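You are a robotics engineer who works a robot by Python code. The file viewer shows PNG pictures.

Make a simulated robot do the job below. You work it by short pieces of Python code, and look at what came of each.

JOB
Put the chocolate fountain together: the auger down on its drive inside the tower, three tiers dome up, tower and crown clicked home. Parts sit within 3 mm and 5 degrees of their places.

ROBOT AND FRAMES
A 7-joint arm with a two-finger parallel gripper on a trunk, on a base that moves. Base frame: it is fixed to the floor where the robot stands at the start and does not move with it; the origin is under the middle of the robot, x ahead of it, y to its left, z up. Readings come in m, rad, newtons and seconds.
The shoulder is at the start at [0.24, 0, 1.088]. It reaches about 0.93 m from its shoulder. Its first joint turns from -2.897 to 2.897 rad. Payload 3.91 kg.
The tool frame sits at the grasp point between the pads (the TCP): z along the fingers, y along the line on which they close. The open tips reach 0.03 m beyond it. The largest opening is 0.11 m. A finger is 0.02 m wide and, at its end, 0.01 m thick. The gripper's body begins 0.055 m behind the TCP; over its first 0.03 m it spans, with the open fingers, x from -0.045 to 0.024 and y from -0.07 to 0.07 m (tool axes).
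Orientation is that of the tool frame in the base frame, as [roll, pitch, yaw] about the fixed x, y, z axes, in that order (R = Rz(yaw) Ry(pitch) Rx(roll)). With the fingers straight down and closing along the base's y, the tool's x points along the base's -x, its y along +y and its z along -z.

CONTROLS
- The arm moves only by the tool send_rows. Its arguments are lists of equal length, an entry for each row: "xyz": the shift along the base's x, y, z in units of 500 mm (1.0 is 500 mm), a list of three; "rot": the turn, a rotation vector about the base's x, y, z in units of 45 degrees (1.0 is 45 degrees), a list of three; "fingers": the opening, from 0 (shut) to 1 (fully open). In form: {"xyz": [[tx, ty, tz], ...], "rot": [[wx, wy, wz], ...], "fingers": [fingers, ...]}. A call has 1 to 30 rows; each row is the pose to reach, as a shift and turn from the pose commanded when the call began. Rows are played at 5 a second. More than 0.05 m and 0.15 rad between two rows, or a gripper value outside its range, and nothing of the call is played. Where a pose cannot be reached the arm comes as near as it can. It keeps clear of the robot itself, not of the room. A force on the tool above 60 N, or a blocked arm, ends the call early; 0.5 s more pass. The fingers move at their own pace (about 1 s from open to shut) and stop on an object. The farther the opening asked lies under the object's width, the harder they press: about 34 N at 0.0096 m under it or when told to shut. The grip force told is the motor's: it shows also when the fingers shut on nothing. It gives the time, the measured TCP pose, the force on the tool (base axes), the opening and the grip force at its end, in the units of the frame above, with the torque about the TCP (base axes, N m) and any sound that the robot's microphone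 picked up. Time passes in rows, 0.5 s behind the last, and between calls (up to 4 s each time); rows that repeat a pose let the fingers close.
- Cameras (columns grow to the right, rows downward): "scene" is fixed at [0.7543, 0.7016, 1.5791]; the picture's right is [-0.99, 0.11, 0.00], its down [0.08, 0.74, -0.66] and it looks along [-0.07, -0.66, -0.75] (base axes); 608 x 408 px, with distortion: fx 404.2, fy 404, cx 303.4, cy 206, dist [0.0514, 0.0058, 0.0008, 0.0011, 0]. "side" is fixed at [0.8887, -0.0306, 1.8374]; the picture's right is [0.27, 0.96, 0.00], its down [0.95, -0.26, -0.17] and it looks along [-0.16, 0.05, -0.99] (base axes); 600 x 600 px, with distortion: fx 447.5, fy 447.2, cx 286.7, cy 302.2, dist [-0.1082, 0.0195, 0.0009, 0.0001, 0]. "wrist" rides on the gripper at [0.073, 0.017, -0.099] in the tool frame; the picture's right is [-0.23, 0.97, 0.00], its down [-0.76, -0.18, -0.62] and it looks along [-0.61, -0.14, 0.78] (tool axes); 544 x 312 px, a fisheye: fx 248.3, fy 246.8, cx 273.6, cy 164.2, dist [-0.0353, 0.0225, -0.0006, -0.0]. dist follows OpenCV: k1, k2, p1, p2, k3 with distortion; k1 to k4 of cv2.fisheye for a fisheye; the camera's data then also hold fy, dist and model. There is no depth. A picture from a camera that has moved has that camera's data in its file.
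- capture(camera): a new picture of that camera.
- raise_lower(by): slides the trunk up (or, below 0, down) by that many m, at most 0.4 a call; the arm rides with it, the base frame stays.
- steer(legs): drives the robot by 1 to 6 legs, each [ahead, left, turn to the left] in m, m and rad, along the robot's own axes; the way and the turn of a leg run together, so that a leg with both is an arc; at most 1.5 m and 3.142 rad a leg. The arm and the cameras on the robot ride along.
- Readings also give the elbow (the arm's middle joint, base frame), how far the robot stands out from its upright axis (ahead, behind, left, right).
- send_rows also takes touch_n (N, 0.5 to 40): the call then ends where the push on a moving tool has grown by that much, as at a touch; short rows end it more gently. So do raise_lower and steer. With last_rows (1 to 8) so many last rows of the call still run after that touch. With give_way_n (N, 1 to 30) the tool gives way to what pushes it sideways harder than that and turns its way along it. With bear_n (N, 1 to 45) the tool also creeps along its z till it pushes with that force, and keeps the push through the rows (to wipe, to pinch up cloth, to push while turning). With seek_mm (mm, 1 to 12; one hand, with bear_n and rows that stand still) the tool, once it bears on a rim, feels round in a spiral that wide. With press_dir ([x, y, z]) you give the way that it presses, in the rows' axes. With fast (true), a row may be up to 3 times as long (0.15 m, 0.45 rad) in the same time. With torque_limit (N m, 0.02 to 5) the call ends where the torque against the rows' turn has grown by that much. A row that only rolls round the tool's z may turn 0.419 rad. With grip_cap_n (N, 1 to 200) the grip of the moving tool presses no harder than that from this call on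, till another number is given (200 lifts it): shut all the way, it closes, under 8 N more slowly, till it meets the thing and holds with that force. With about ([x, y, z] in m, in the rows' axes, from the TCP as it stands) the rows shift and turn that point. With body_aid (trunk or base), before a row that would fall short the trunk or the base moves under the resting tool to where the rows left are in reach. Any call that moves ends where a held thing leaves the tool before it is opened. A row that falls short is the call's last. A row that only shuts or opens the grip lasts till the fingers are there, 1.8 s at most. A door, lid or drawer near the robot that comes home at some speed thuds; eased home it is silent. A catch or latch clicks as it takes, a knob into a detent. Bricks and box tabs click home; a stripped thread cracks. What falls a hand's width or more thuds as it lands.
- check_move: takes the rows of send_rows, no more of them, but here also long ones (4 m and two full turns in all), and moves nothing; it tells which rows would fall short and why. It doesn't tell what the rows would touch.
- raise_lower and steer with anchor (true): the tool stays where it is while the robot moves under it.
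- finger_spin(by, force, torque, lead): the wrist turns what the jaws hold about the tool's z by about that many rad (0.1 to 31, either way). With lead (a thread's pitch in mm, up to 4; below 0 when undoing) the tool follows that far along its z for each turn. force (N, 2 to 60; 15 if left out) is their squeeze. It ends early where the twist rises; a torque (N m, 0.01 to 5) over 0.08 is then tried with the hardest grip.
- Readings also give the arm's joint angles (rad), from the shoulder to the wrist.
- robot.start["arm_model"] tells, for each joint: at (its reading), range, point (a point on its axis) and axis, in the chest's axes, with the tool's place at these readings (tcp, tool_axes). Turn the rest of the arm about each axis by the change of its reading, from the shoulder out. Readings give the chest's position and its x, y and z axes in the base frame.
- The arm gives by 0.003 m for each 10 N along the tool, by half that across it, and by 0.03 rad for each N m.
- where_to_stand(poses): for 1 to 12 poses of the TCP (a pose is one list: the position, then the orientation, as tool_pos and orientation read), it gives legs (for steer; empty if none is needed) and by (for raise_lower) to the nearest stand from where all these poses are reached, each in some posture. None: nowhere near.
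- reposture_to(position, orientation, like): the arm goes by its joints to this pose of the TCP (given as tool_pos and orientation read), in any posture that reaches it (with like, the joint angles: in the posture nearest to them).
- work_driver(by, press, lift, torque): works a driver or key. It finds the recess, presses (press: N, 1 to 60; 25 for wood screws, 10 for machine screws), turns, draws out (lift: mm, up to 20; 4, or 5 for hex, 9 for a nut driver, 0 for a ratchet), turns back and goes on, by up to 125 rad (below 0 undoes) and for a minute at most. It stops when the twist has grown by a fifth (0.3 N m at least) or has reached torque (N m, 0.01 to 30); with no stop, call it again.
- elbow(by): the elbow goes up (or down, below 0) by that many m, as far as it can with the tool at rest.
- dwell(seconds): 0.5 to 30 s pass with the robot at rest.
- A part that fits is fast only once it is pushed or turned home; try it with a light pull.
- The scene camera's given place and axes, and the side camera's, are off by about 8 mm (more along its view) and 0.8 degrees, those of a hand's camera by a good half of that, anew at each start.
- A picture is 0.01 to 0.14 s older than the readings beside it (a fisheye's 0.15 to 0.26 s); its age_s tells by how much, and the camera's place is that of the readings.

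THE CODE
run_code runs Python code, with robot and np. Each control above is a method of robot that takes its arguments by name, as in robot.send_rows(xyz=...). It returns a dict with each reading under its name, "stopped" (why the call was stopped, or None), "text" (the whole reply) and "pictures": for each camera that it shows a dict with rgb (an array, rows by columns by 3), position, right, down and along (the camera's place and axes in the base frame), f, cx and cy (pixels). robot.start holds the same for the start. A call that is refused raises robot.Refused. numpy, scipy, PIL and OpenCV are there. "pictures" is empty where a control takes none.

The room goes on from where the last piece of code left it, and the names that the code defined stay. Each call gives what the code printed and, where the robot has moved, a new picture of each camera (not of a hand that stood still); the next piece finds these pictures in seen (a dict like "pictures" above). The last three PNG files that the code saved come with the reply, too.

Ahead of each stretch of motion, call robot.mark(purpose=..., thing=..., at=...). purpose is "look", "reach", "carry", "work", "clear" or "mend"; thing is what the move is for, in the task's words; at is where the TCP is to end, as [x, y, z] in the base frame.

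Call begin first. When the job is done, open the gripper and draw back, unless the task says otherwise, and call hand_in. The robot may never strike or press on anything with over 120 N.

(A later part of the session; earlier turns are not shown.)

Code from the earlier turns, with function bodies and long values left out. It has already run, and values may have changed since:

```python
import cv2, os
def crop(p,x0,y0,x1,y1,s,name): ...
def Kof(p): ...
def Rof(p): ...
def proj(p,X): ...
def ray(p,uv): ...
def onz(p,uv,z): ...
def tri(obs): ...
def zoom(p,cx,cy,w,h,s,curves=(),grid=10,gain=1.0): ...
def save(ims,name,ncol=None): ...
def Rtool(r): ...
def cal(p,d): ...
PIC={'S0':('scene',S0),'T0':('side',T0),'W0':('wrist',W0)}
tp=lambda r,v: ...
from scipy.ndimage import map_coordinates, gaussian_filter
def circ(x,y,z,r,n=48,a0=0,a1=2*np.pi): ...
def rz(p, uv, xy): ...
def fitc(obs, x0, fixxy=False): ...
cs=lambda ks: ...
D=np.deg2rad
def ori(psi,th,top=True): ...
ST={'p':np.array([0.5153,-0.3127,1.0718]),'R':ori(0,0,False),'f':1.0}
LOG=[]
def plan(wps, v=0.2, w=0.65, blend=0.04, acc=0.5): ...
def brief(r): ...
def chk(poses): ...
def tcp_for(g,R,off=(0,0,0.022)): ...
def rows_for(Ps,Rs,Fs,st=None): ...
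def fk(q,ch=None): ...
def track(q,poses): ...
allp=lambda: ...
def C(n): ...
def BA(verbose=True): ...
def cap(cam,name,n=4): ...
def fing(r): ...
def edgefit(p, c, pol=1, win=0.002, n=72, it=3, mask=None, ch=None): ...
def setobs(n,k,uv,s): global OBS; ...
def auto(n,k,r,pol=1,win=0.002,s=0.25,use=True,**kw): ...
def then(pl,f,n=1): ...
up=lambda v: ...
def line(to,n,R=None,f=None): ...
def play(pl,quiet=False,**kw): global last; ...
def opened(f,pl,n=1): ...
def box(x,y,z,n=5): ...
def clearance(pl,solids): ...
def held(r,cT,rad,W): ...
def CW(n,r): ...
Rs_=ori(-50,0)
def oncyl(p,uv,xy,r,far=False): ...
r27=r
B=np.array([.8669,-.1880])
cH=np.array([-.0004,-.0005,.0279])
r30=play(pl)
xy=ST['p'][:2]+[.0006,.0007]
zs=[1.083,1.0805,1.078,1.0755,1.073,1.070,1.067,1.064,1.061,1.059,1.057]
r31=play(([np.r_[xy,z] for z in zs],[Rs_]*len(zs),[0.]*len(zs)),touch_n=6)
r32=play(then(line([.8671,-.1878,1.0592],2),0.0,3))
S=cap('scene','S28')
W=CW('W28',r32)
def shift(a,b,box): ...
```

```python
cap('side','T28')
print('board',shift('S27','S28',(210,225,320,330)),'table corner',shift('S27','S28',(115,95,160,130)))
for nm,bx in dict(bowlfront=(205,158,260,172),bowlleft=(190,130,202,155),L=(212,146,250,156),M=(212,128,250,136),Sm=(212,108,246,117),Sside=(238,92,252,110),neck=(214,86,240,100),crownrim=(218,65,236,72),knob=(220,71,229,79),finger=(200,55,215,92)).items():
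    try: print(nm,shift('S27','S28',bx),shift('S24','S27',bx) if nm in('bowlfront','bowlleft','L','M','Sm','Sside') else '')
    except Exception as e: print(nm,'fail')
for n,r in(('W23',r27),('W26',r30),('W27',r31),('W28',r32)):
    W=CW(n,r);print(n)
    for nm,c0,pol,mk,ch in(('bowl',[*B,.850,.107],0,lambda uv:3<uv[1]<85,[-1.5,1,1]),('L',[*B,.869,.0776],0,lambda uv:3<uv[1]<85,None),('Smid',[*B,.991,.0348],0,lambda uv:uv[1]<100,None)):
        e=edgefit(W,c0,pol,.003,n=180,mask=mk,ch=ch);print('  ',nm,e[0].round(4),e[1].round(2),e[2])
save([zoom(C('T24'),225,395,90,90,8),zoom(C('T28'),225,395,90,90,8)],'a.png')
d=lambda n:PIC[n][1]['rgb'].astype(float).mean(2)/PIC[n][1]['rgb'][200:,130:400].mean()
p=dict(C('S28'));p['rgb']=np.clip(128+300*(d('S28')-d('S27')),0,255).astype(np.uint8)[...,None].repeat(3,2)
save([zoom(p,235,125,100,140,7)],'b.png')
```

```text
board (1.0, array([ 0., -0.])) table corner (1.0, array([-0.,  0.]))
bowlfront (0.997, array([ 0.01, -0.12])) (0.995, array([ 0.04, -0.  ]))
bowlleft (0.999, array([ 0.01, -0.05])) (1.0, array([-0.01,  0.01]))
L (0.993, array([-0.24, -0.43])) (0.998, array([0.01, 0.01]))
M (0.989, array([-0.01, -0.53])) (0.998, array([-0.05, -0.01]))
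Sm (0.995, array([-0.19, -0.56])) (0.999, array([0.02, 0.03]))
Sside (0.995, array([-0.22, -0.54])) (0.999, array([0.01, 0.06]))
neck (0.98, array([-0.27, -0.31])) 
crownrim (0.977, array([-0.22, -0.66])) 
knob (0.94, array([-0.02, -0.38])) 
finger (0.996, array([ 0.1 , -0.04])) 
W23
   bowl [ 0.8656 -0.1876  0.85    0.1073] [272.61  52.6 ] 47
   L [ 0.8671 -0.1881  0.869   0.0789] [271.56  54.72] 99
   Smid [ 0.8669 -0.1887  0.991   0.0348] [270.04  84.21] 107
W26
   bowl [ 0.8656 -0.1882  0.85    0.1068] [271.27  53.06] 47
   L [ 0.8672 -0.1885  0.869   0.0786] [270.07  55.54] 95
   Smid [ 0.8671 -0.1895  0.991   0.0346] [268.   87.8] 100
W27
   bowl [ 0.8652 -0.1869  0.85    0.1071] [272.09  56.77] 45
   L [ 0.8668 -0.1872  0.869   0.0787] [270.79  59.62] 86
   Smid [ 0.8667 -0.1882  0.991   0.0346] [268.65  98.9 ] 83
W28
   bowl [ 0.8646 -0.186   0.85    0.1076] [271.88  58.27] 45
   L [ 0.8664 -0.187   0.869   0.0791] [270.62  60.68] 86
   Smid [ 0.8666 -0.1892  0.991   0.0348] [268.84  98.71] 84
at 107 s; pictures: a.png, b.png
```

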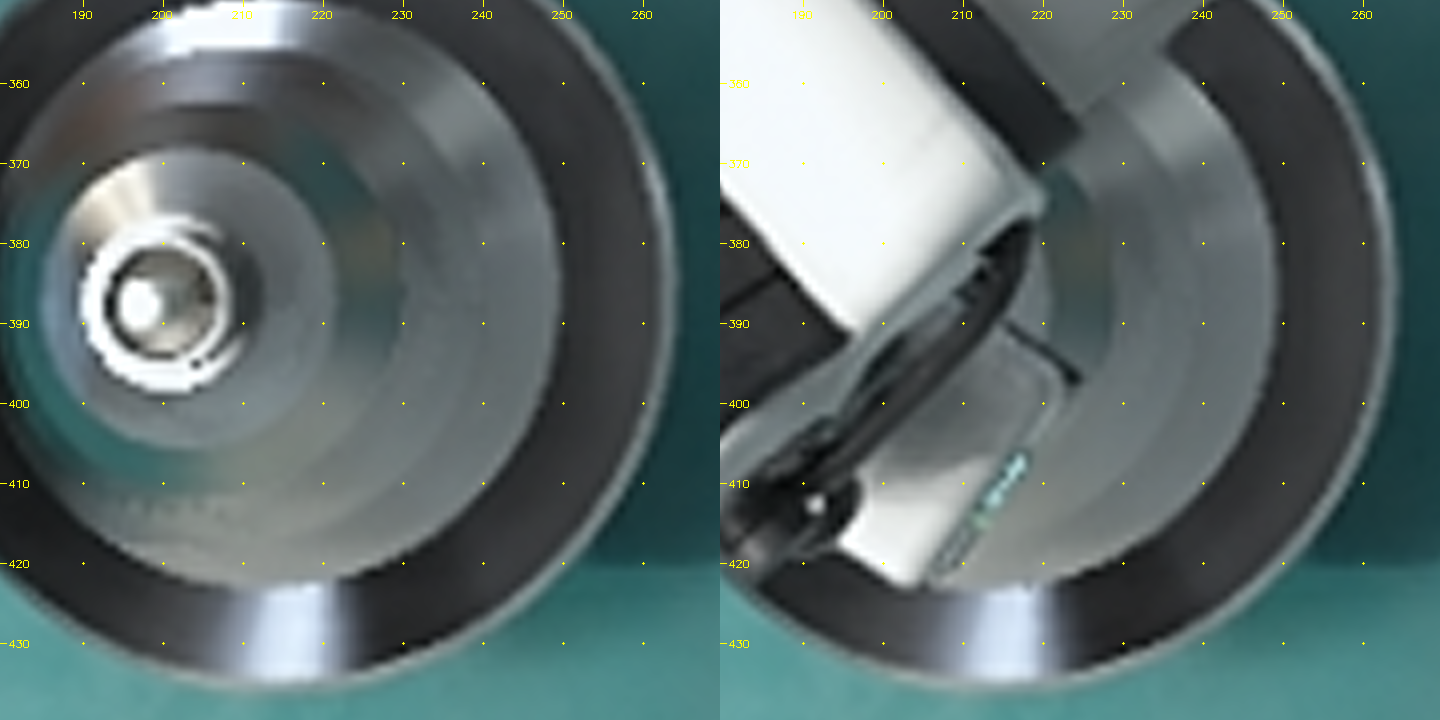

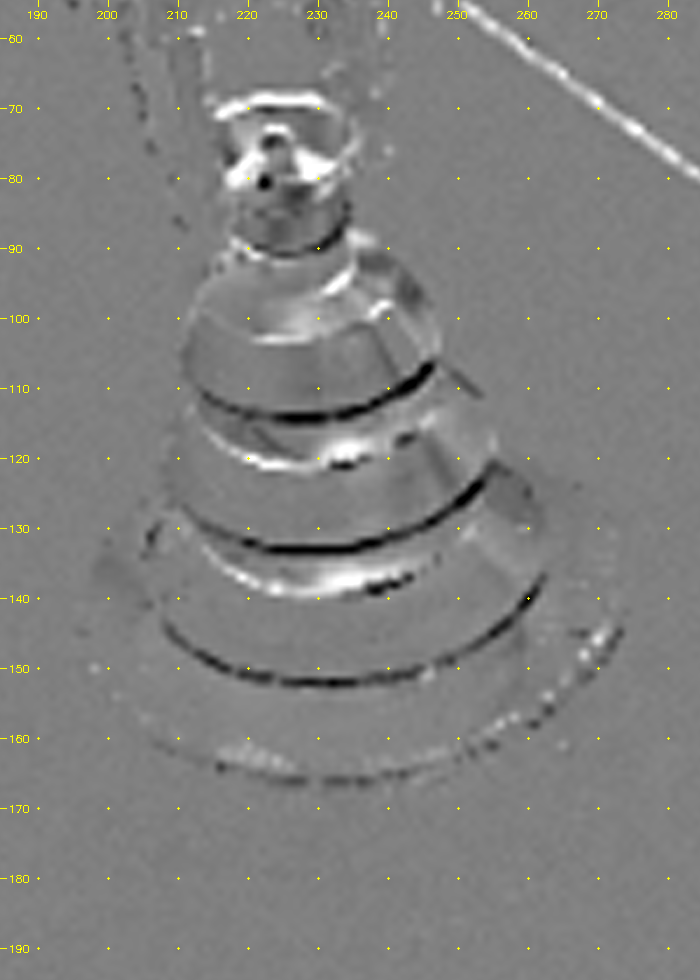

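```python
def eshift(a,b,c0,angs,win=.004,cams=None):
    # radial edge shift between two pictures, and its sensitivity to x,y,z moves of the edge
    out=[]
    pa,pb=cams or (C(a),C(b))
    for t in angs:
        prof=[]
        for p in(pa,pb):
            g=p['rgb'].astype(float).mean(2);rs=np.linspace(c0[3]-2*win,c0[3]+2*win,161);acc=0
            for dt in np.linspace(-9,9,13):
                uv=proj(p,np.c_[c0[0]+rs*np.cos(D(t+dt)),c0[1]+rs*np.sin(D(t+dt)),np.full(161,c0[2])]);acc=acc+map_coordinates(g,[uv[:,1],uv[:,0]],order=3,prefilter=False)
            prof.append(np.gradient(acc/13))
        cc=[np.corrcoef(prof[0][40:121],prof[1][40+k:121+k])[0,1] for k in range(-40,41)];k=int(np.argmax(cc))
        out.append((t,round((k-40)*win*25,2),round(cc[k],2)))
    return out
for nm,c0 in dict(bowl=[*B,.850,.107],L=[*B,.869,.0778],M=[*B,.919,.062],S=[*B,.967,.046],Smid=[*B,.991,.0348]).items():
    print(nm,'side',eshift('T24','T28',c0,[0,30,60,90,120]))
    print(nm,'scene',eshift('S24','S28',c0,[10,50,97,140,185]))
```

```text
bowl side [(0, 0.0, np.float64(1.0)), (30, 0.0, np.float64(1.0)), (60, 0.0, np.float64(1.0)), (90, 0.0, np.float64(1.0)), (120, 0.0, np.float64(1.0))]
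bowl scene [(10, 0.0, np.float64(1.0)), (50, -0.3, np.float64(1.0)), (97, -0.6, np.float64(1.0)), (140, -0.3, np.float64(1.0)), (185, 0.0, np.float64(1.0))]
L side [(0, 0.0, np.float64(1.0)), (30, -0.3, np.float64(1.0)), (60, -0.6, np.float64(1.0)), (90, -0.8, np.float64(1.0)), (120, -0.9, np.float64(1.0))]
L scene [(10, -0.1, np.float64(1.0)), (50, -1.0, np.float64(1.0)), (97, -2.0, np.float64(1.0)), (140, -1.2, np.float64(1.0)), (185, 0.1, np.float64(1.0))]
M side [(0, -2.3, np.float64(0.63)), (30, -0.4, np.float64(1.0)), (60, -0.5, np.float64(0.98)), (90, -1.6, np.float64(0.99)), (120, -1.2, np.float64(1.0))]
M scene [(10, -0.2, np.float64(1.0)), (50, -1.0, np.float64(1.0)), (97, -2.8, np.float64(1.0)), (140, -1.6, np.float64(1.0)), (185, -0.2, np.float64(1.0))]
S side [(0, 1.8, np.float64(0.74)), (30, -3.5, np.float64(0.89)), (60, -1.3, np.float64(1.0)), (90, -3.1, np.float64(0.85)), (120, -4.0, np.float64(0.85))]
S scene [(10, -0.1, np.float64(1.0)), (50, -1.4, np.float64(1.0)), (97, -2.3, np.float64(1.0)), (140, -1.8, np.float64(1.0)), (185, -0.1, np.float64(1.0))]
Smid side [(0, -1.6, np.float64(0.57)), (30, 4.0, np.float64(0.83)), (60, -1.4, np.float64(0.99)), (90, -1.1, np.float64(0.96)), (120, -4.0, np.float64(0.73))]
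Smid scene [(10, 0.3, np.float64(0.99)), (50, -4.0, np.float64(0.81)), (97, -2.2, np.float64(1.0)), (140, -1.5, np.float64(1.0)), (185, 0.2, np.float64(1.0))]
at 107 s; pictures: none, as the robot has not moved
```

```python
save([zoom(C(n),267,128,112,110,6,gain=1.5) for n in('W25','W26','W27','W28')],'a.png',2)
for n in('W25','W26','W27','W28'):
    g_=PIC[n][1]['rgb'].astype(float).mean(2)
    print(n,[int(g_[v,264:270].mean()) for v in range(82,104)],'|',[int(g_[v,264:270].mean()) for v in range(172,182)])
save([zoom(C(n),226,82,34,40,16,gain=1.2) for n in('S24','S27','S28')],'b.png')
```

```text
W25 [51, 50, 48, 46, 44, 34, 33, 34, 35, 34, 33, 35, 62, 74, 76, 75, 75, 76, 57, 45, 44, 46] | [135, 135, 129, 121, 114, 112, 83, 59, 59, 61]
W26 [100, 102, 104, 108, 110, 112, 114, 95, 72, 63, 63, 64, 58, 54, 53, 55, 55, 56, 62, 65, 64, 65] | [105, 102, 92, 78, 67, 67, 72, 74, 75, 76]
W27 [78, 77, 77, 76, 66, 61, 71, 79, 81, 79, 80, 101, 111, 109, 104, 103, 103, 103, 98, 85, 75, 76] | [108, 108, 109, 107, 101, 84, 79, 78, 77, 76]
W28 [75, 75, 74, 67, 60, 73, 77, 73, 68, 66, 64, 65, 100, 115, 111, 105, 106, 107, 91, 79, 78, 80] | [103, 103, 99, 87, 62, 61, 69, 74, 74, 75]
at 107 s; pictures: a.png, b.png
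```

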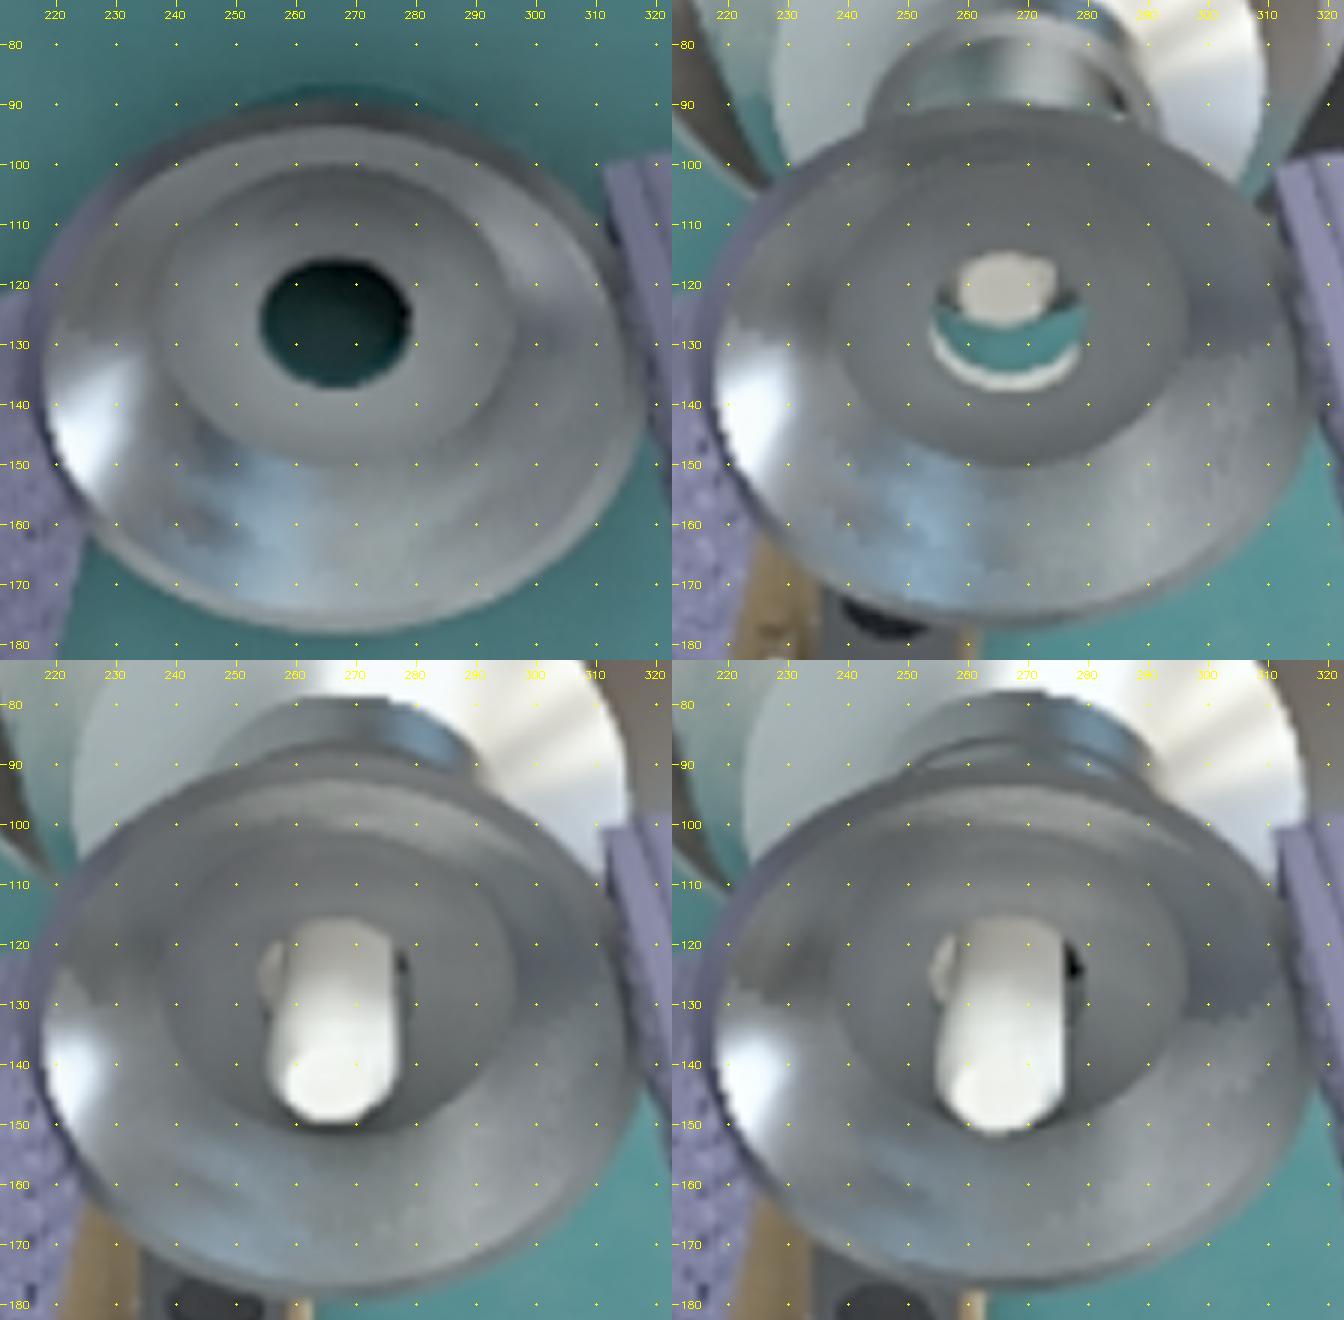

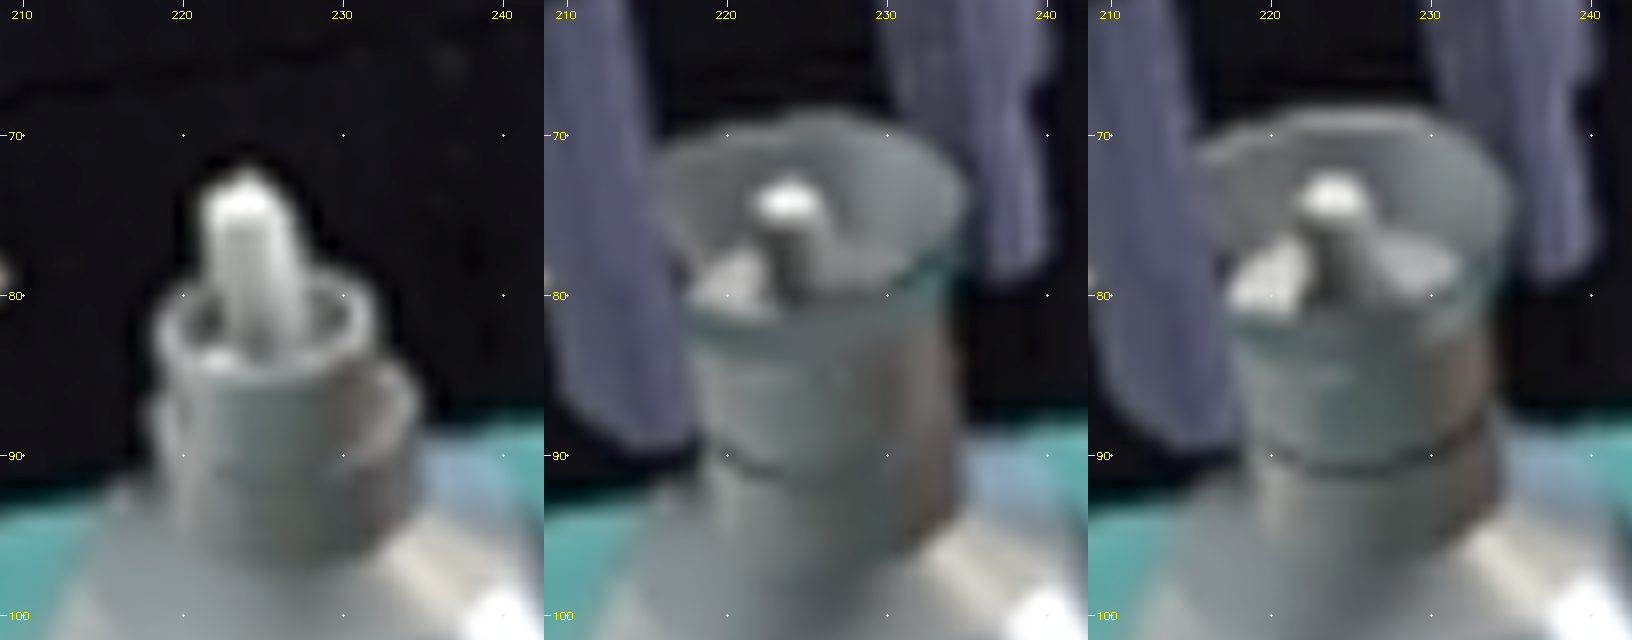

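```python
robot.mark(purpose="mend",thing="crown (catch popped at the test pull: lift clear and press home again)",at=[.8668,-.1875,1.057])
r33=play(line([.8669,-.1875,1.0655],5),touch_n=5)
cap('wrist','W29');S=cap('scene','S29');cap('side','T29')
for nm,bx in dict(bowlfront=(205,158,260,172),L=(212,146,250,156),M=(212,128,250,136),Sm=(212,108,246,117),finger=(200,55,215,92)).items():
    try: print(nm,shift('S27','S29',bx))
    except Exception as e: print(nm,'fail')
save([zoom(C(n),230,116,70,112,8,gain=1.2) for n in('S27','S29')],'b.png')
```

```text
stopped: stopped in row 3: the force on the tool changed by as much as was asked; the commanded pose now lies on the row's line, as far along as the tool got
time: 108.0
tool_pos: [0.8674, -0.1884, 1.0587]
orientation: [-3.14, 0.004, -0.876]
contact_force: [-0.4, 0.9, 1.2]
torque: [0.01, 0.03, -0.03]
finger_gap: 0.0549
grasp_force: 33.2
joint angles: [-0.353, 1.941, 1.527, 1.433, 1.21, 1.663, -0.232]
elbow: [0.6791, 0.1153, 1.2201]
joints allow a turn about the tool's z of: [3.142, -2.793]
trunk travel left (down, up): [-0.602, 0.081]
robot x, y, heading: [0.1098, 0.0357, 0.001]
stands out: [0.815, 0.34, 0.34, 0.34]
chest position: [0.2511, 0.0343, 1.087]
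chest axes: [[1.0, -0.0017, 0.0001], [0.0017, 1.0, -0.0001], [-0.0001, 0.0001, 1.0]]
heard: pop
stopped in row 3: the force on the tool changed by as much as was asked; the commanded pose now lies on the row's line, as far along as the tool got
cmd [ 0.8671 -0.1878  1.0587] err mm [ 0.3 -0.6  0. ] rot err [ 0.0041  0.0013 -0.0033]
bowlfront (1.0, array([-0.03,  0.02]))
L (0.995, array([-0.25, -0.24]))
M (0.991, array([-0.13, -0.32]))
Sm (0.991, array([-0.17, -0.29]))
finger (0.995, array([ 0.03, -0.05]))
at 108 s; pictures: scene, wrist, side, b.png
```

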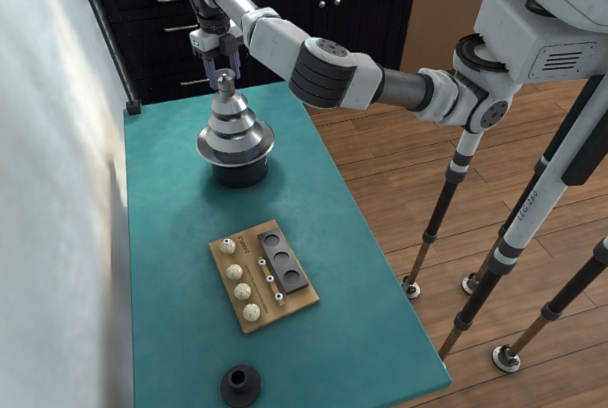

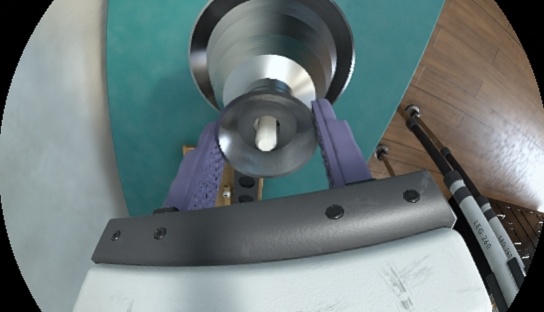

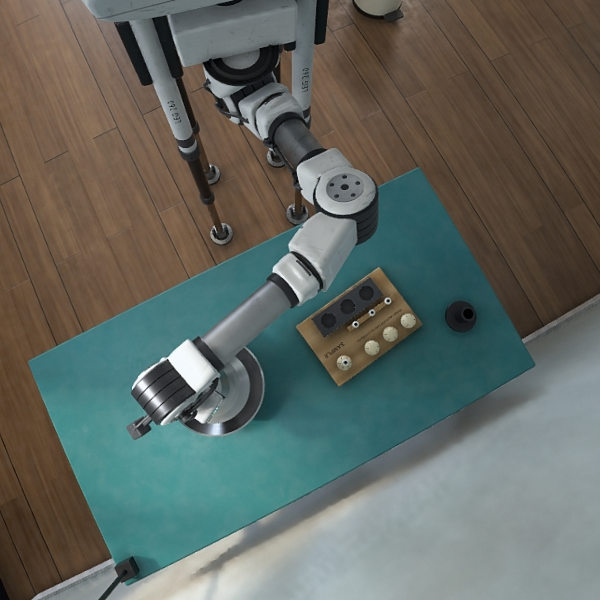

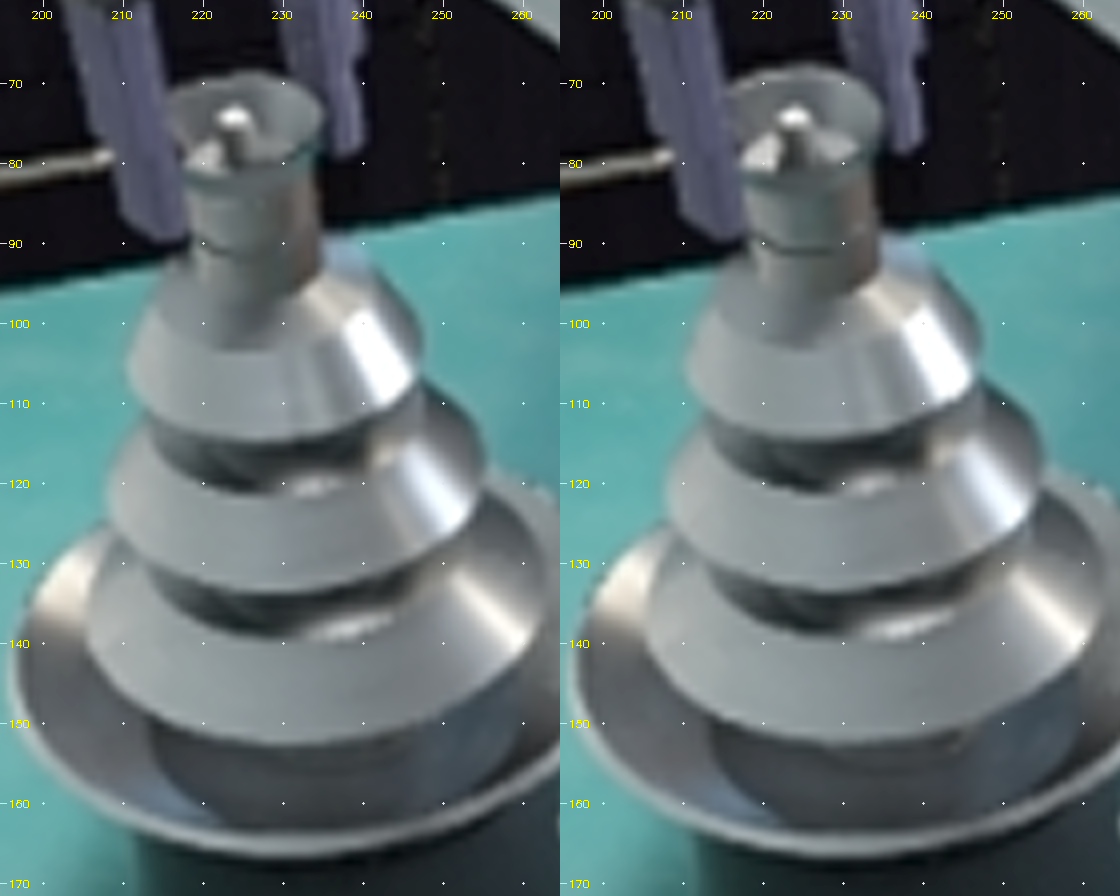

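```python
def rep(t,s,t0='T24',s0='S24'):
    for nm,c0 in dict(bowl=[*B,.850,.107],L=[*B,.869,.0778],Lmid=[*B,.893,.054],M=[*B,.919,.062],S=[*B,.967,.046]).items():
        f=lambda o:[(a,b) for a,b,c in o if c>.95]
        print(nm,'side',f(eshift(t0,t,c0,[-10,10,30,60,90,120])),'scene',f(eshift(s0,s,c0,[10,50,97,140,185])))
rep('T29','S29')
cap('side','T29b');cap('scene','S29b');rep('T29b','S29b','T29','S29')
for r in LOG[-3:]: print({k:v for k,v in r.items() if k in('time','heard','sounds','sound')})
def dif(a,b,cx,cy,w,h,s):
    d=lambda n:PIC[n][1]['rgb'].astype(float).mean(2)/PIC[n][1]['rgb'][200:,130:400].mean()
    p=dict(C(a));p['rgb']=np.clip(128+300*(d(b)-d(a)),0,255).astype(np.uint8)[...,None].repeat(3,2);return zoom(p,cx,cy,w,h,s)
save([dif('S27','S29',235,125,100,140,6),dif('S26','S27',235,125,100,140,6)],'b.png')
save([zoom(C(n),267,118,112,130,6,gain=1.5) for n in('W27','W29')],'a.png',2)
```

```text
bowl side [(-10, 0.2), (10, 0.0), (30, 0.1), (60, 0.1), (90, 0.0), (120, 0.0)] scene [(10, 0.1), (50, 0.0), (97, 0.0), (140, 0.0), (185, 0.0)]
L side [(-10, 0.4), (10, 0.2), (30, 0.0), (60, -0.1), (90, -0.3), (120, -0.3)] scene [(10, 0.4), (50, -0.3), (97, -1.1), (140, -0.5), (185, -0.1)]
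Lmid side [(60, -0.7), (90, -1.1)] scene [(10, 0.2), (50, -0.3), (97, -1.3), (140, -0.1), (185, 0.1)]
M side [(-10, -3.4), (10, 0.2), (30, -0.1), (60, -0.3), (90, -1.0), (120, -0.7)] scene [(10, 0.2), (50, -0.4), (97, -1.6), (140, -1.3), (185, -0.3)]
S side [(60, -0.9), (120, -0.9)] scene [(10, 0.4), (50, -0.4), (97, -1.5), (140, -0.7), (185, -0.2)]
bowl side [(-10, 0.0), (10, 0.0), (30, 0.0), (60, 0.0), (90, 0.0), (120, 0.0)] scene [(10, 0.0), (50, 0.0), (97, 0.0), (140, 0.0), (185, 0.0)]
L side [(-10, 0.0), (10, 0.0), (30, 0.0), (60, 0.0), (90, 0.0), (120, 0.0)] scene [(10, 0.0), (50, 0.0), (97, 0.0), (140, 0.0), (185, 0.0)]
Lmid side [(-10, 0.0), (10, 0.0), (60, 0.0), (90, 0.0), (120, -0.1)] scene [(10, 0.0), (50, 0.0), (97, 0.0), (140, 0.0), (185, 0.0)]
M side [(-10, -0.1), (10, 0.0), (30, 0.1), (60, 0.0), (90, 0.0), (120, 0.0)] scene [(10, 0.0), (50, 0.0), (97, 0.0), (140, 0.0), (185, 0.0)]
S side [(-10, 0.0), (10, 0.0), (30, 0.0), (60, 0.0), (90, 0.0), (120, 0.0)] scene [(10, 0.0), (50, 0.0), (97, 0.0), (140, 0.0), (185, 0.0)]
{'time': 105.8, 'heard': 'snap'}
{'time': 106.9, 'heard': 'pop'}
{'time': 108.0, 'heard': 'pop'}
at 108 s; pictures: b.png, a.png
```

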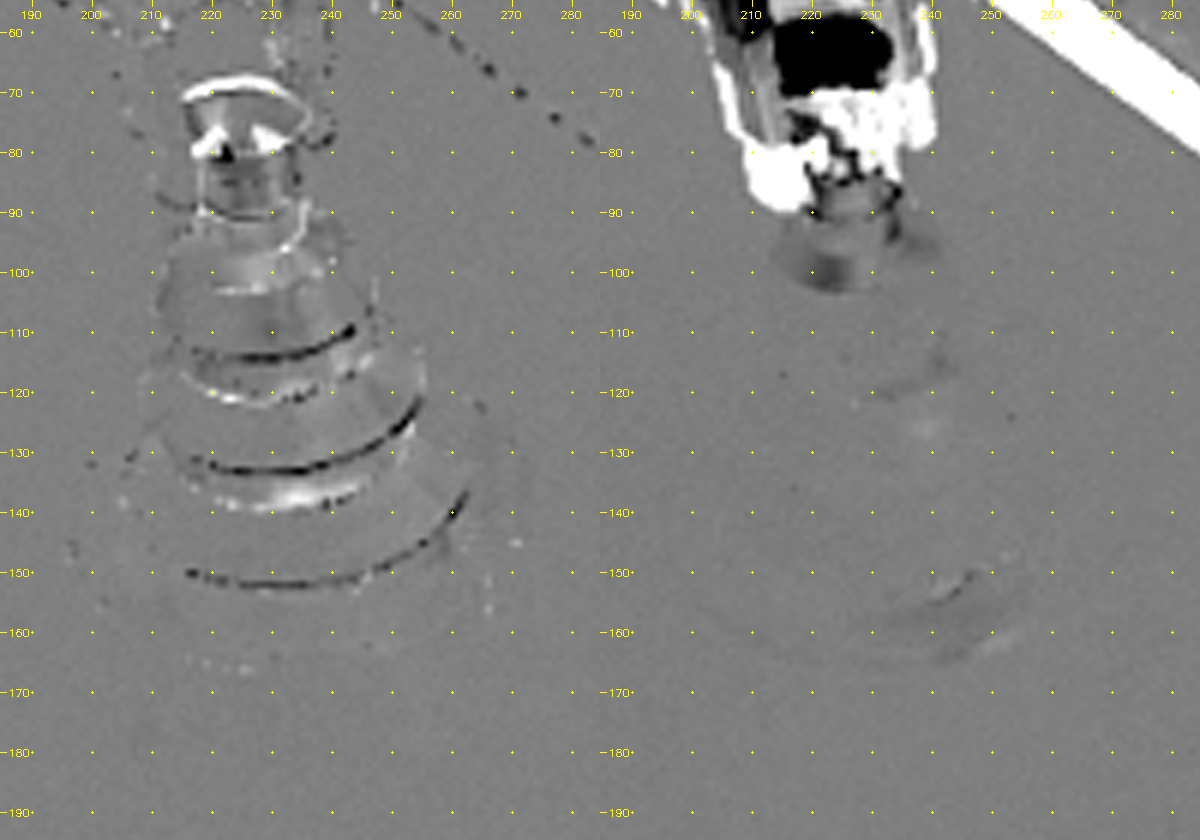

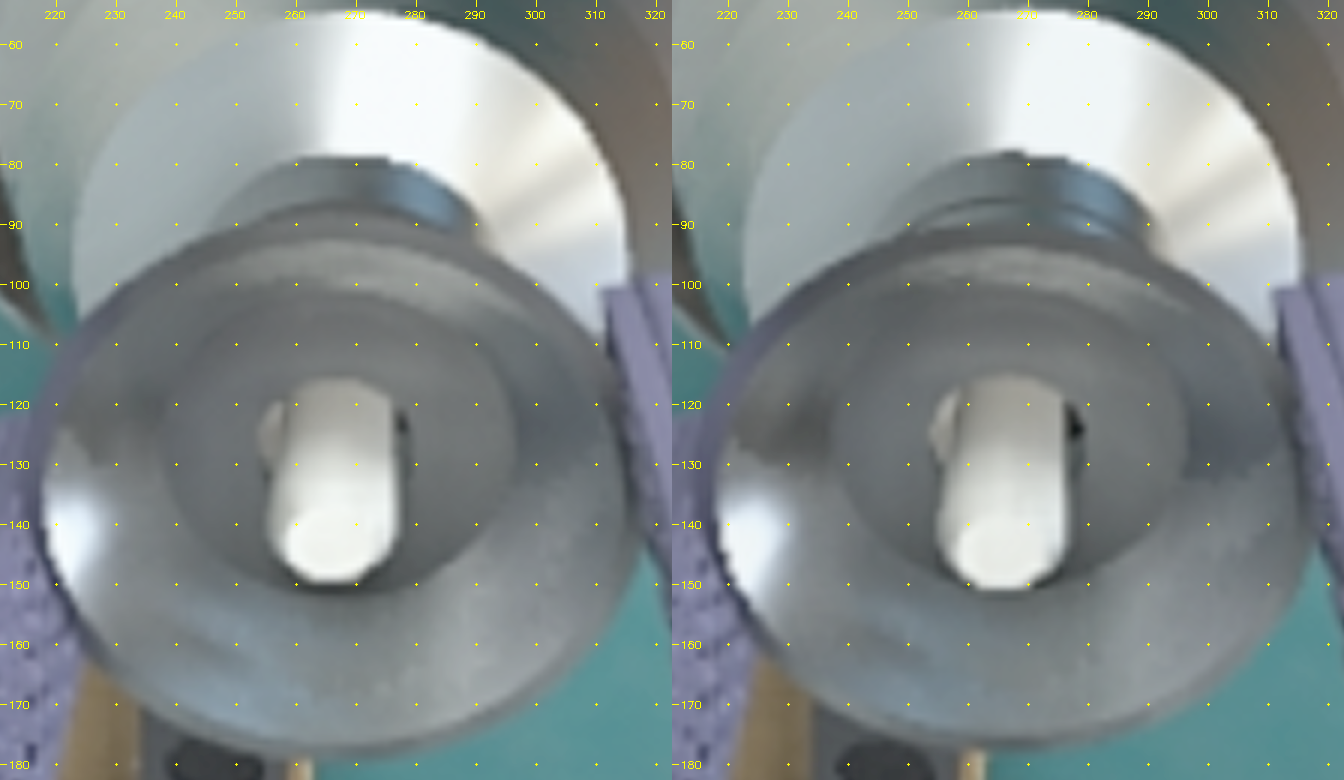

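```python
r34=play(then(line([.8661,-.1862,1.0587],2),0.0,2))
cap('wrist','W30');cap('scene','S30');cap('side','T30');rep('T30','S30')
save([dif('S27','S30',235,125,100,140,6),zoom(C('W30'),267,118,112,130,6,gain=1.5)],'b.png')
```

```text
stopped: None
time: 108.9
tool_pos: [0.8673, -0.1856, 1.0574]
orientation: [-3.14, 0.002, -0.876]
contact_force: [-0.6, 0.8, -0.7]
mean force: [0.24, 0.57, 0.24]
torque: [0.0, -0.02, -0.04]
finger_gap: 0.0549
grasp_force: 33.8
joint angles: [-0.358, 1.941, 1.525, 1.438, 1.208, 1.662, -0.234]
elbow: [0.6749, 0.1172, 1.2185]
joints allow a turn about the tool's z of: [3.142, -2.793]
trunk travel left (down, up): [-0.602, 0.081]
robot x, y, heading: [0.1098, 0.0357, 0.001]
stands out: [0.814, 0.34, 0.34, 0.34]
chest position: [0.2512, 0.0343, 1.087]
chest axes: [[1.0, -0.0017, 0.0], [0.0017, 1.0, 0.0], [0.0, 0.0, 1.0]]
heard: snap
cmd [ 0.8661 -0.1862  1.0587] err mm [ 1.2  0.6 -1.3] rot err [ 0.0026  0.0001 -0.0033]
bowl side [(-10, -0.2), (10, 0.1), (30, 0.1), (60, 0.1), (90, 0.0), (120, 0.0)] scene [(10, 0.1), (50, 0.0), (97, 0.0), (140, 0.0), (185, 0.0)]
L side [(-10, 0.0), (10, 0.0), (30, 0.0), (60, 0.2), (90, 0.1), (120, 0.1)] scene [(10, 0.0), (50, 0.0), (97, 0.2), (140, 0.0), (185, 0.0)]
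Lmid side [(60, 0.0), (90, 0.0)] scene [(10, -0.1), (50, 0.0), (97, 0.0), (140, 1.1), (185, 0.2)]
M side [(10, 0.0), (30, 0.1), (60, 0.0), (90, -0.3), (120, -0.1)] scene [(10, 0.1), (50, 0.0), (97, 0.0), (140, -0.1), (185, 0.0)]
S side [] scene [(10, 0.2), (50, 0.1), (97, 0.1), (140, 0.0), (185, 0.0)]
at 109 s; pictures: scene, wrist, side, b.png
```

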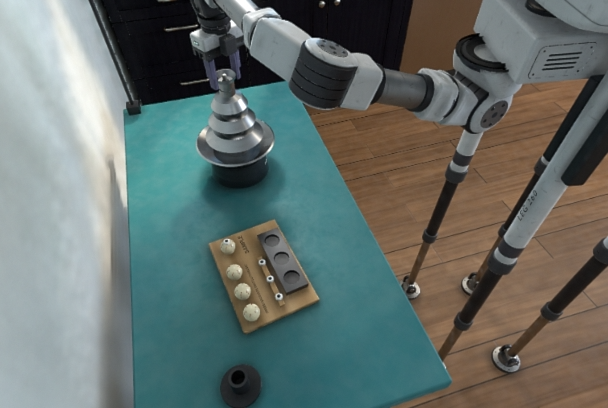

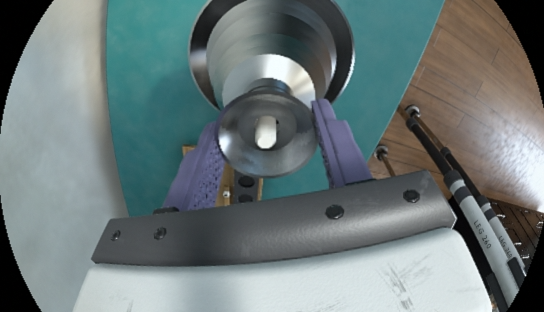

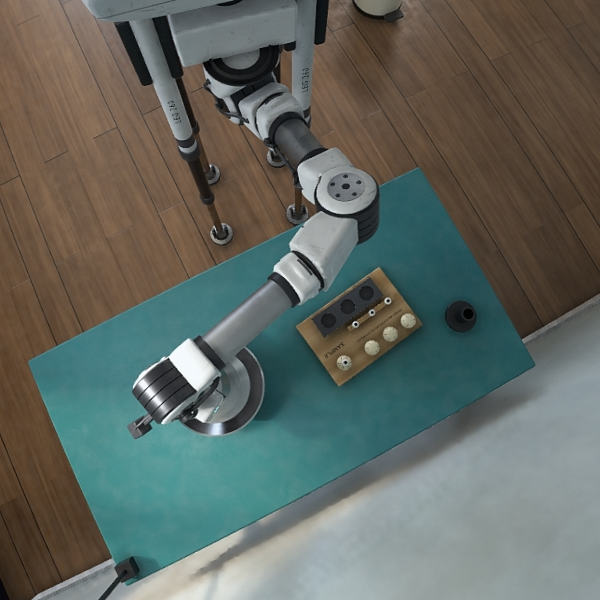

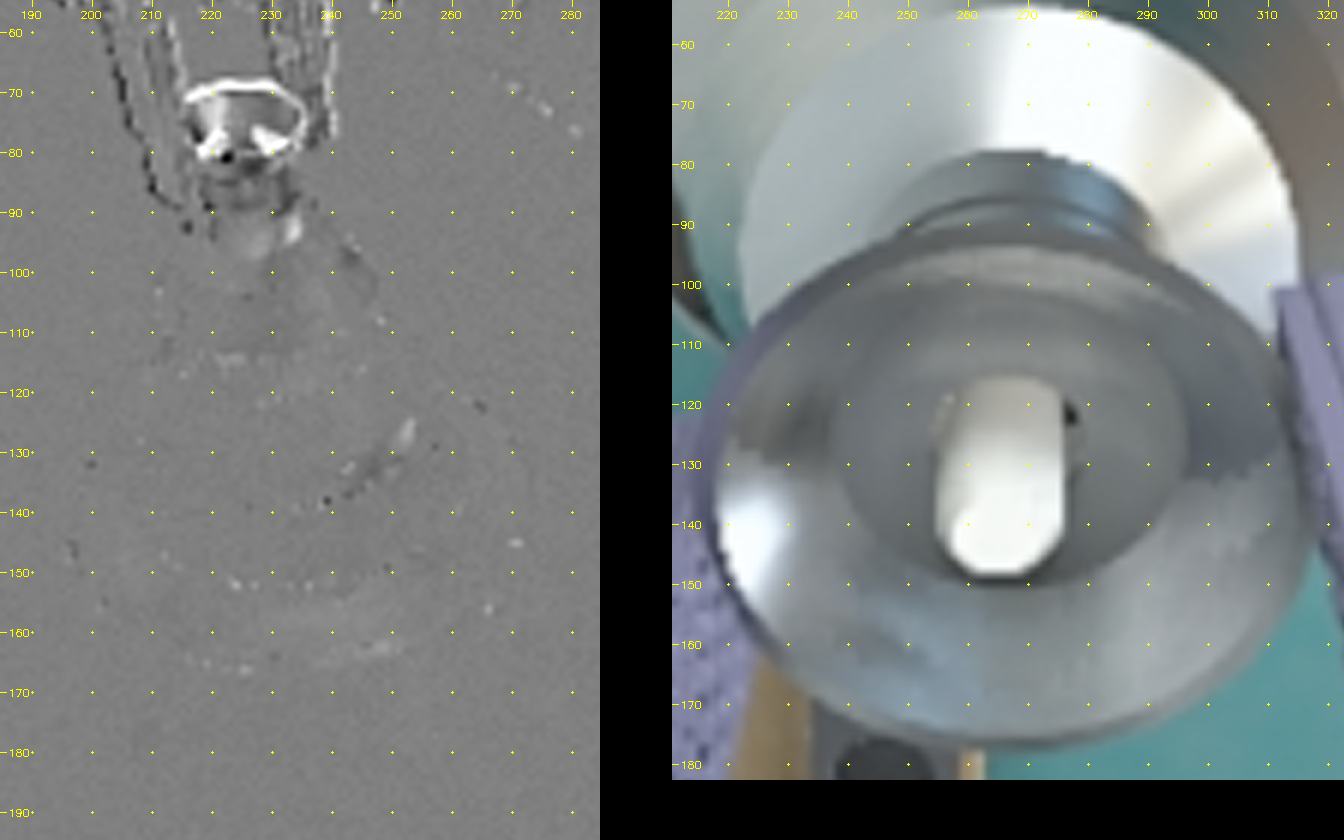

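```python
r35=play(then(line([.8667,-.1859,1.0553],4),0.0,3))
cap('wrist','W31');cap('scene','S31');cap('side','T31');rep('T31','S31')
save([dif('S30','S31',235,125,100,140,6),zoom(C('W31'),267,118,112,130,6,gain=1.5)],'b.png')
```

```text
stopped: None
time: 110.4
tool_pos: [0.8665, -0.1861, 1.057]
orientation: [3.14, -0.001, -0.874]
contact_force: [0.7, 0.8, 4.6]
mean force: [1.04, 0.8, 4.46]
torque: [-0.01, 0.01, 0.02]
finger_gap: 0.0549
grasp_force: 33.6
joint angles: [-0.36, 1.939, 1.527, 1.44, 1.21, 1.66, -0.234]
elbow: [0.6778, 0.1197, 1.2186]
joints allow a turn about the tool's z of: [3.142, -2.793]
trunk travel left (down, up): [-0.602, 0.081]
robot x, y, heading: [0.1098, 0.0357, 0.001]
stands out: [0.814, 0.34, 0.34, 0.34]
chest position: [0.2509, 0.0344, 1.087]
chest axes: [[1.0, -0.0017, 0.0003], [0.0017, 1.0, -0.0002], [-0.0003, 0.0002, 1.0]]
heard: snap
cmd [ 0.8667 -0.1859  1.0553] err mm [-0.2 -0.2  1.7] rot err [-0.0018  0.0006 -0.0013]
bowl side [(-10, -0.1), (10, 0.0), (30, 0.1), (60, 0.0), (90, 0.0), (120, 0.0)] scene [(10, 0.1), (50, 0.0), (97, 0.0), (140, 0.0), (185, 0.0)]
L side [(-10, 0.0), (10, 0.0), (30, 0.0), (60, 0.2), (90, 0.1), (120, 0.1)] scene [(10, 0.0), (50, 0.0), (97, 0.2), (140, 0.0), (185, 0.0)]
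Lmid side [(60, -0.1), (90, 0.0)] scene [(10, -0.1), (50, 0.0), (97, 0.0), (140, 1.2), (185, 0.2)]
M side [(10, 0.1), (30, 0.1), (60, 0.1), (90, -0.2), (120, 0.0)] scene [(10, 0.0), (50, 0.0), (97, 0.0), (140, -0.1), (185, 0.0)]
S side [(60, -0.1)] scene [(10, 0.2), (50, 0.1), (97, 0.1), (140, 0.0), (185, 0.0)]
at 110 s; pictures: scene, wrist, side, b.png
```

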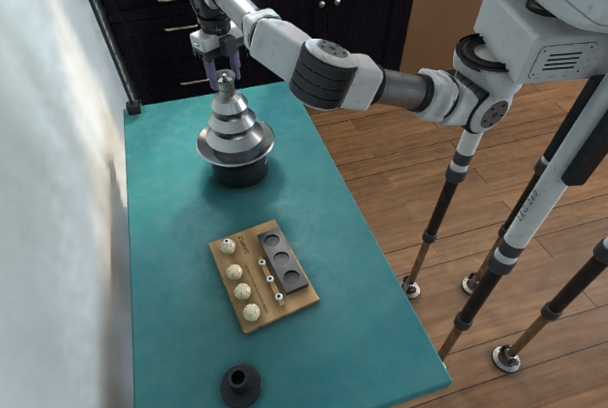

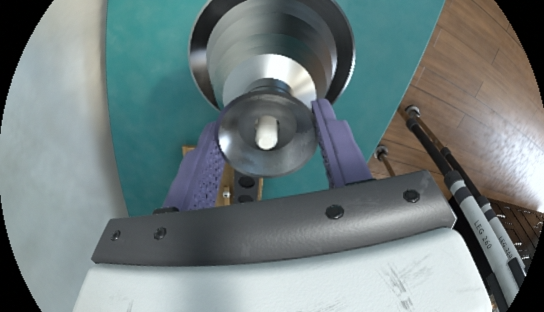

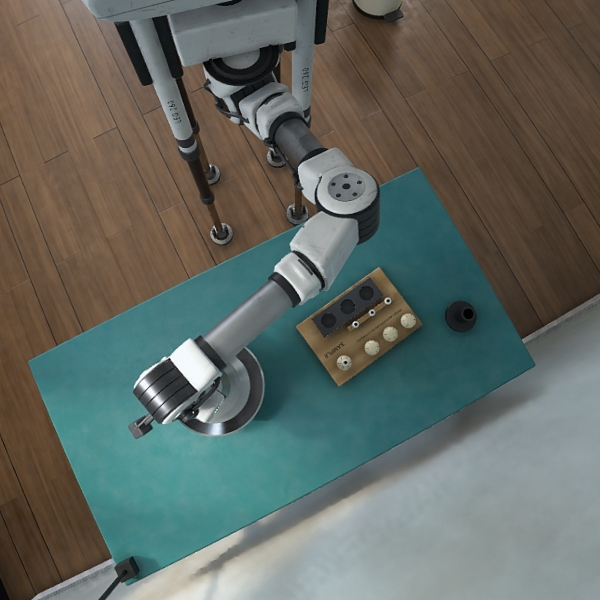

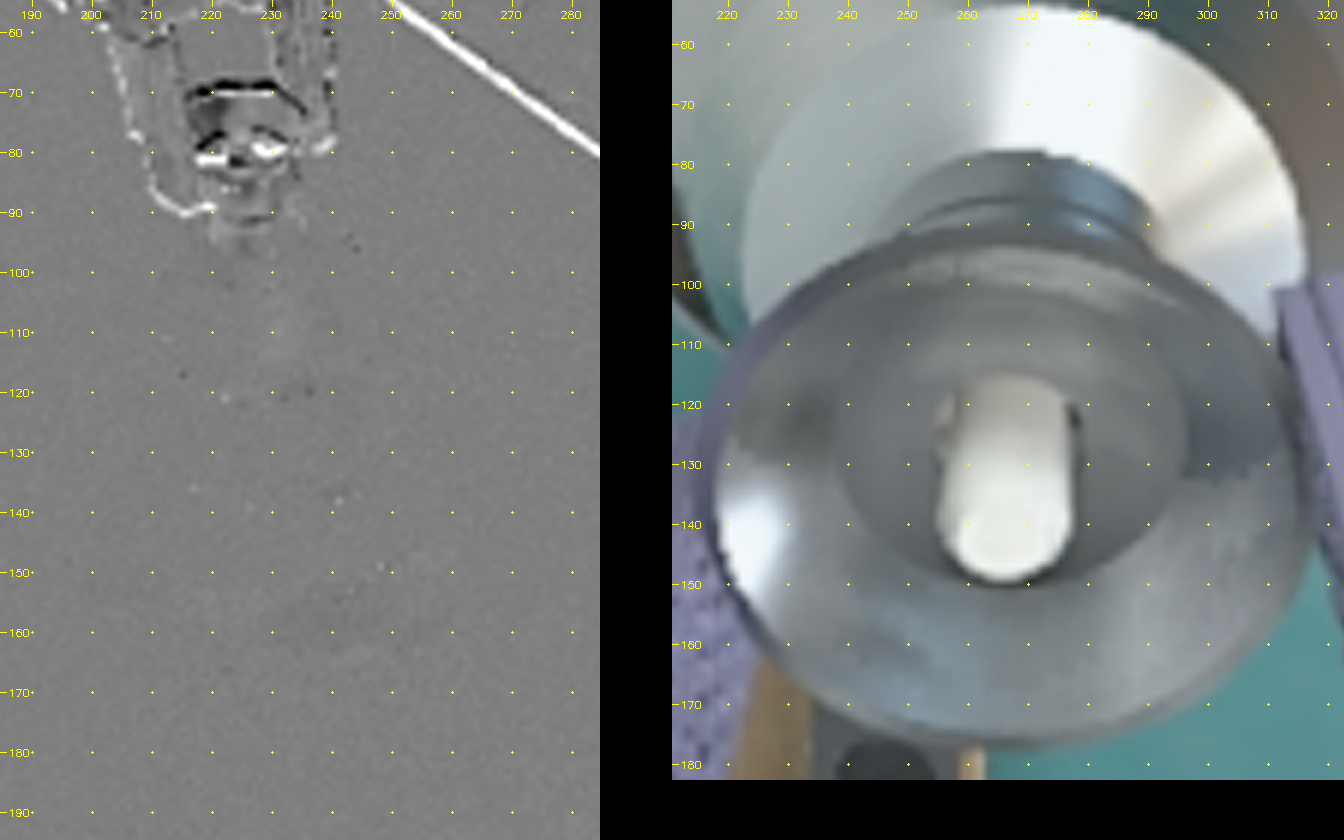

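```python
robot.mark(purpose="work",thing="crown and tower (light pull to check the clicks)",at=[.8668,-.1858,1.0583])
r36=play(then(line([.8668,-.1858,1.0583],5),0.0,3))
cap('wrist','W32');cap('scene','S32');cap('side','T32');rep('T32','S32')
save([dif('S31','S32',235,125,100,140,6),zoom(C('W32'),267,118,112,130,6,gain=1.5)],'b.png')
```

```text
stopped: None
time: 112.1
tool_pos: [0.8666, -0.1861, 1.0569]
orientation: [3.14, 0.0, -0.874]
contact_force: [-0.2, 0.2, -2.8]
mean force: [-0.23, 0.33, -2.69]
torque: [-0.07, 0.0, -0.01]
finger_gap: 0.0549
grasp_force: 33.7
joint angles: [-0.36, 1.939, 1.527, 1.44, 1.21, 1.662, -0.232]
elbow: [0.6778, 0.1197, 1.2186]
joints allow a turn about the tool's z of: [3.142, -2.793]
trunk travel left (down, up): [-0.602, 0.081]
robot x, y, heading: [0.1098, 0.0357, 0.001]
stands out: [0.815, 0.34, 0.34, 0.34]
chest position: [0.2513, 0.0343, 1.0869]
chest axes: [[1.0, -0.0017, -0.0002], [0.0017, 1.0, 0.0], [0.0002, 0.0, 1.0]]
heard: pop
cmd [ 0.8668 -0.1858  1.0583] err mm [-0.2 -0.3 -1.4] rot err [-0.001   0.0012 -0.0013]
bowl side [(-10, -0.1), (10, 0.0), (30, 0.1), (60, 0.1), (90, 0.0), (120, 0.0)] scene [(10, 0.1), (50, 0.0), (97, 0.0), (140, 0.0), (185, 0.0)]
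L side [(-10, -0.1), (10, 0.0), (30, 0.0), (60, 0.2), (90, 0.3), (120, 0.3)] scene [(10, 0.0), (50, 0.1), (97, 0.2), (140, 0.1), (185, 0.1)]
Lmid side [(-10, -2.5), (60, -0.3), (90, 0.0)] scene [(10, 0.0), (50, 0.0), (97, 0.0), (140, 1.1), (185, 0.3)]
M side [(10, 0.0), (30, 0.1), (60, 0.0), (90, -0.2), (120, 0.1)] scene [(10, 0.1), (50, 0.1), (97, 0.1), (140, -0.1), (185, -0.1)]
S side [(60, 0.0)] scene [(10, 0.2), (50, 0.1), (97, 0.3), (140, 0.0), (185, 0.0)]
at 112 s; pictures: scene, wrist, side, b.png
```

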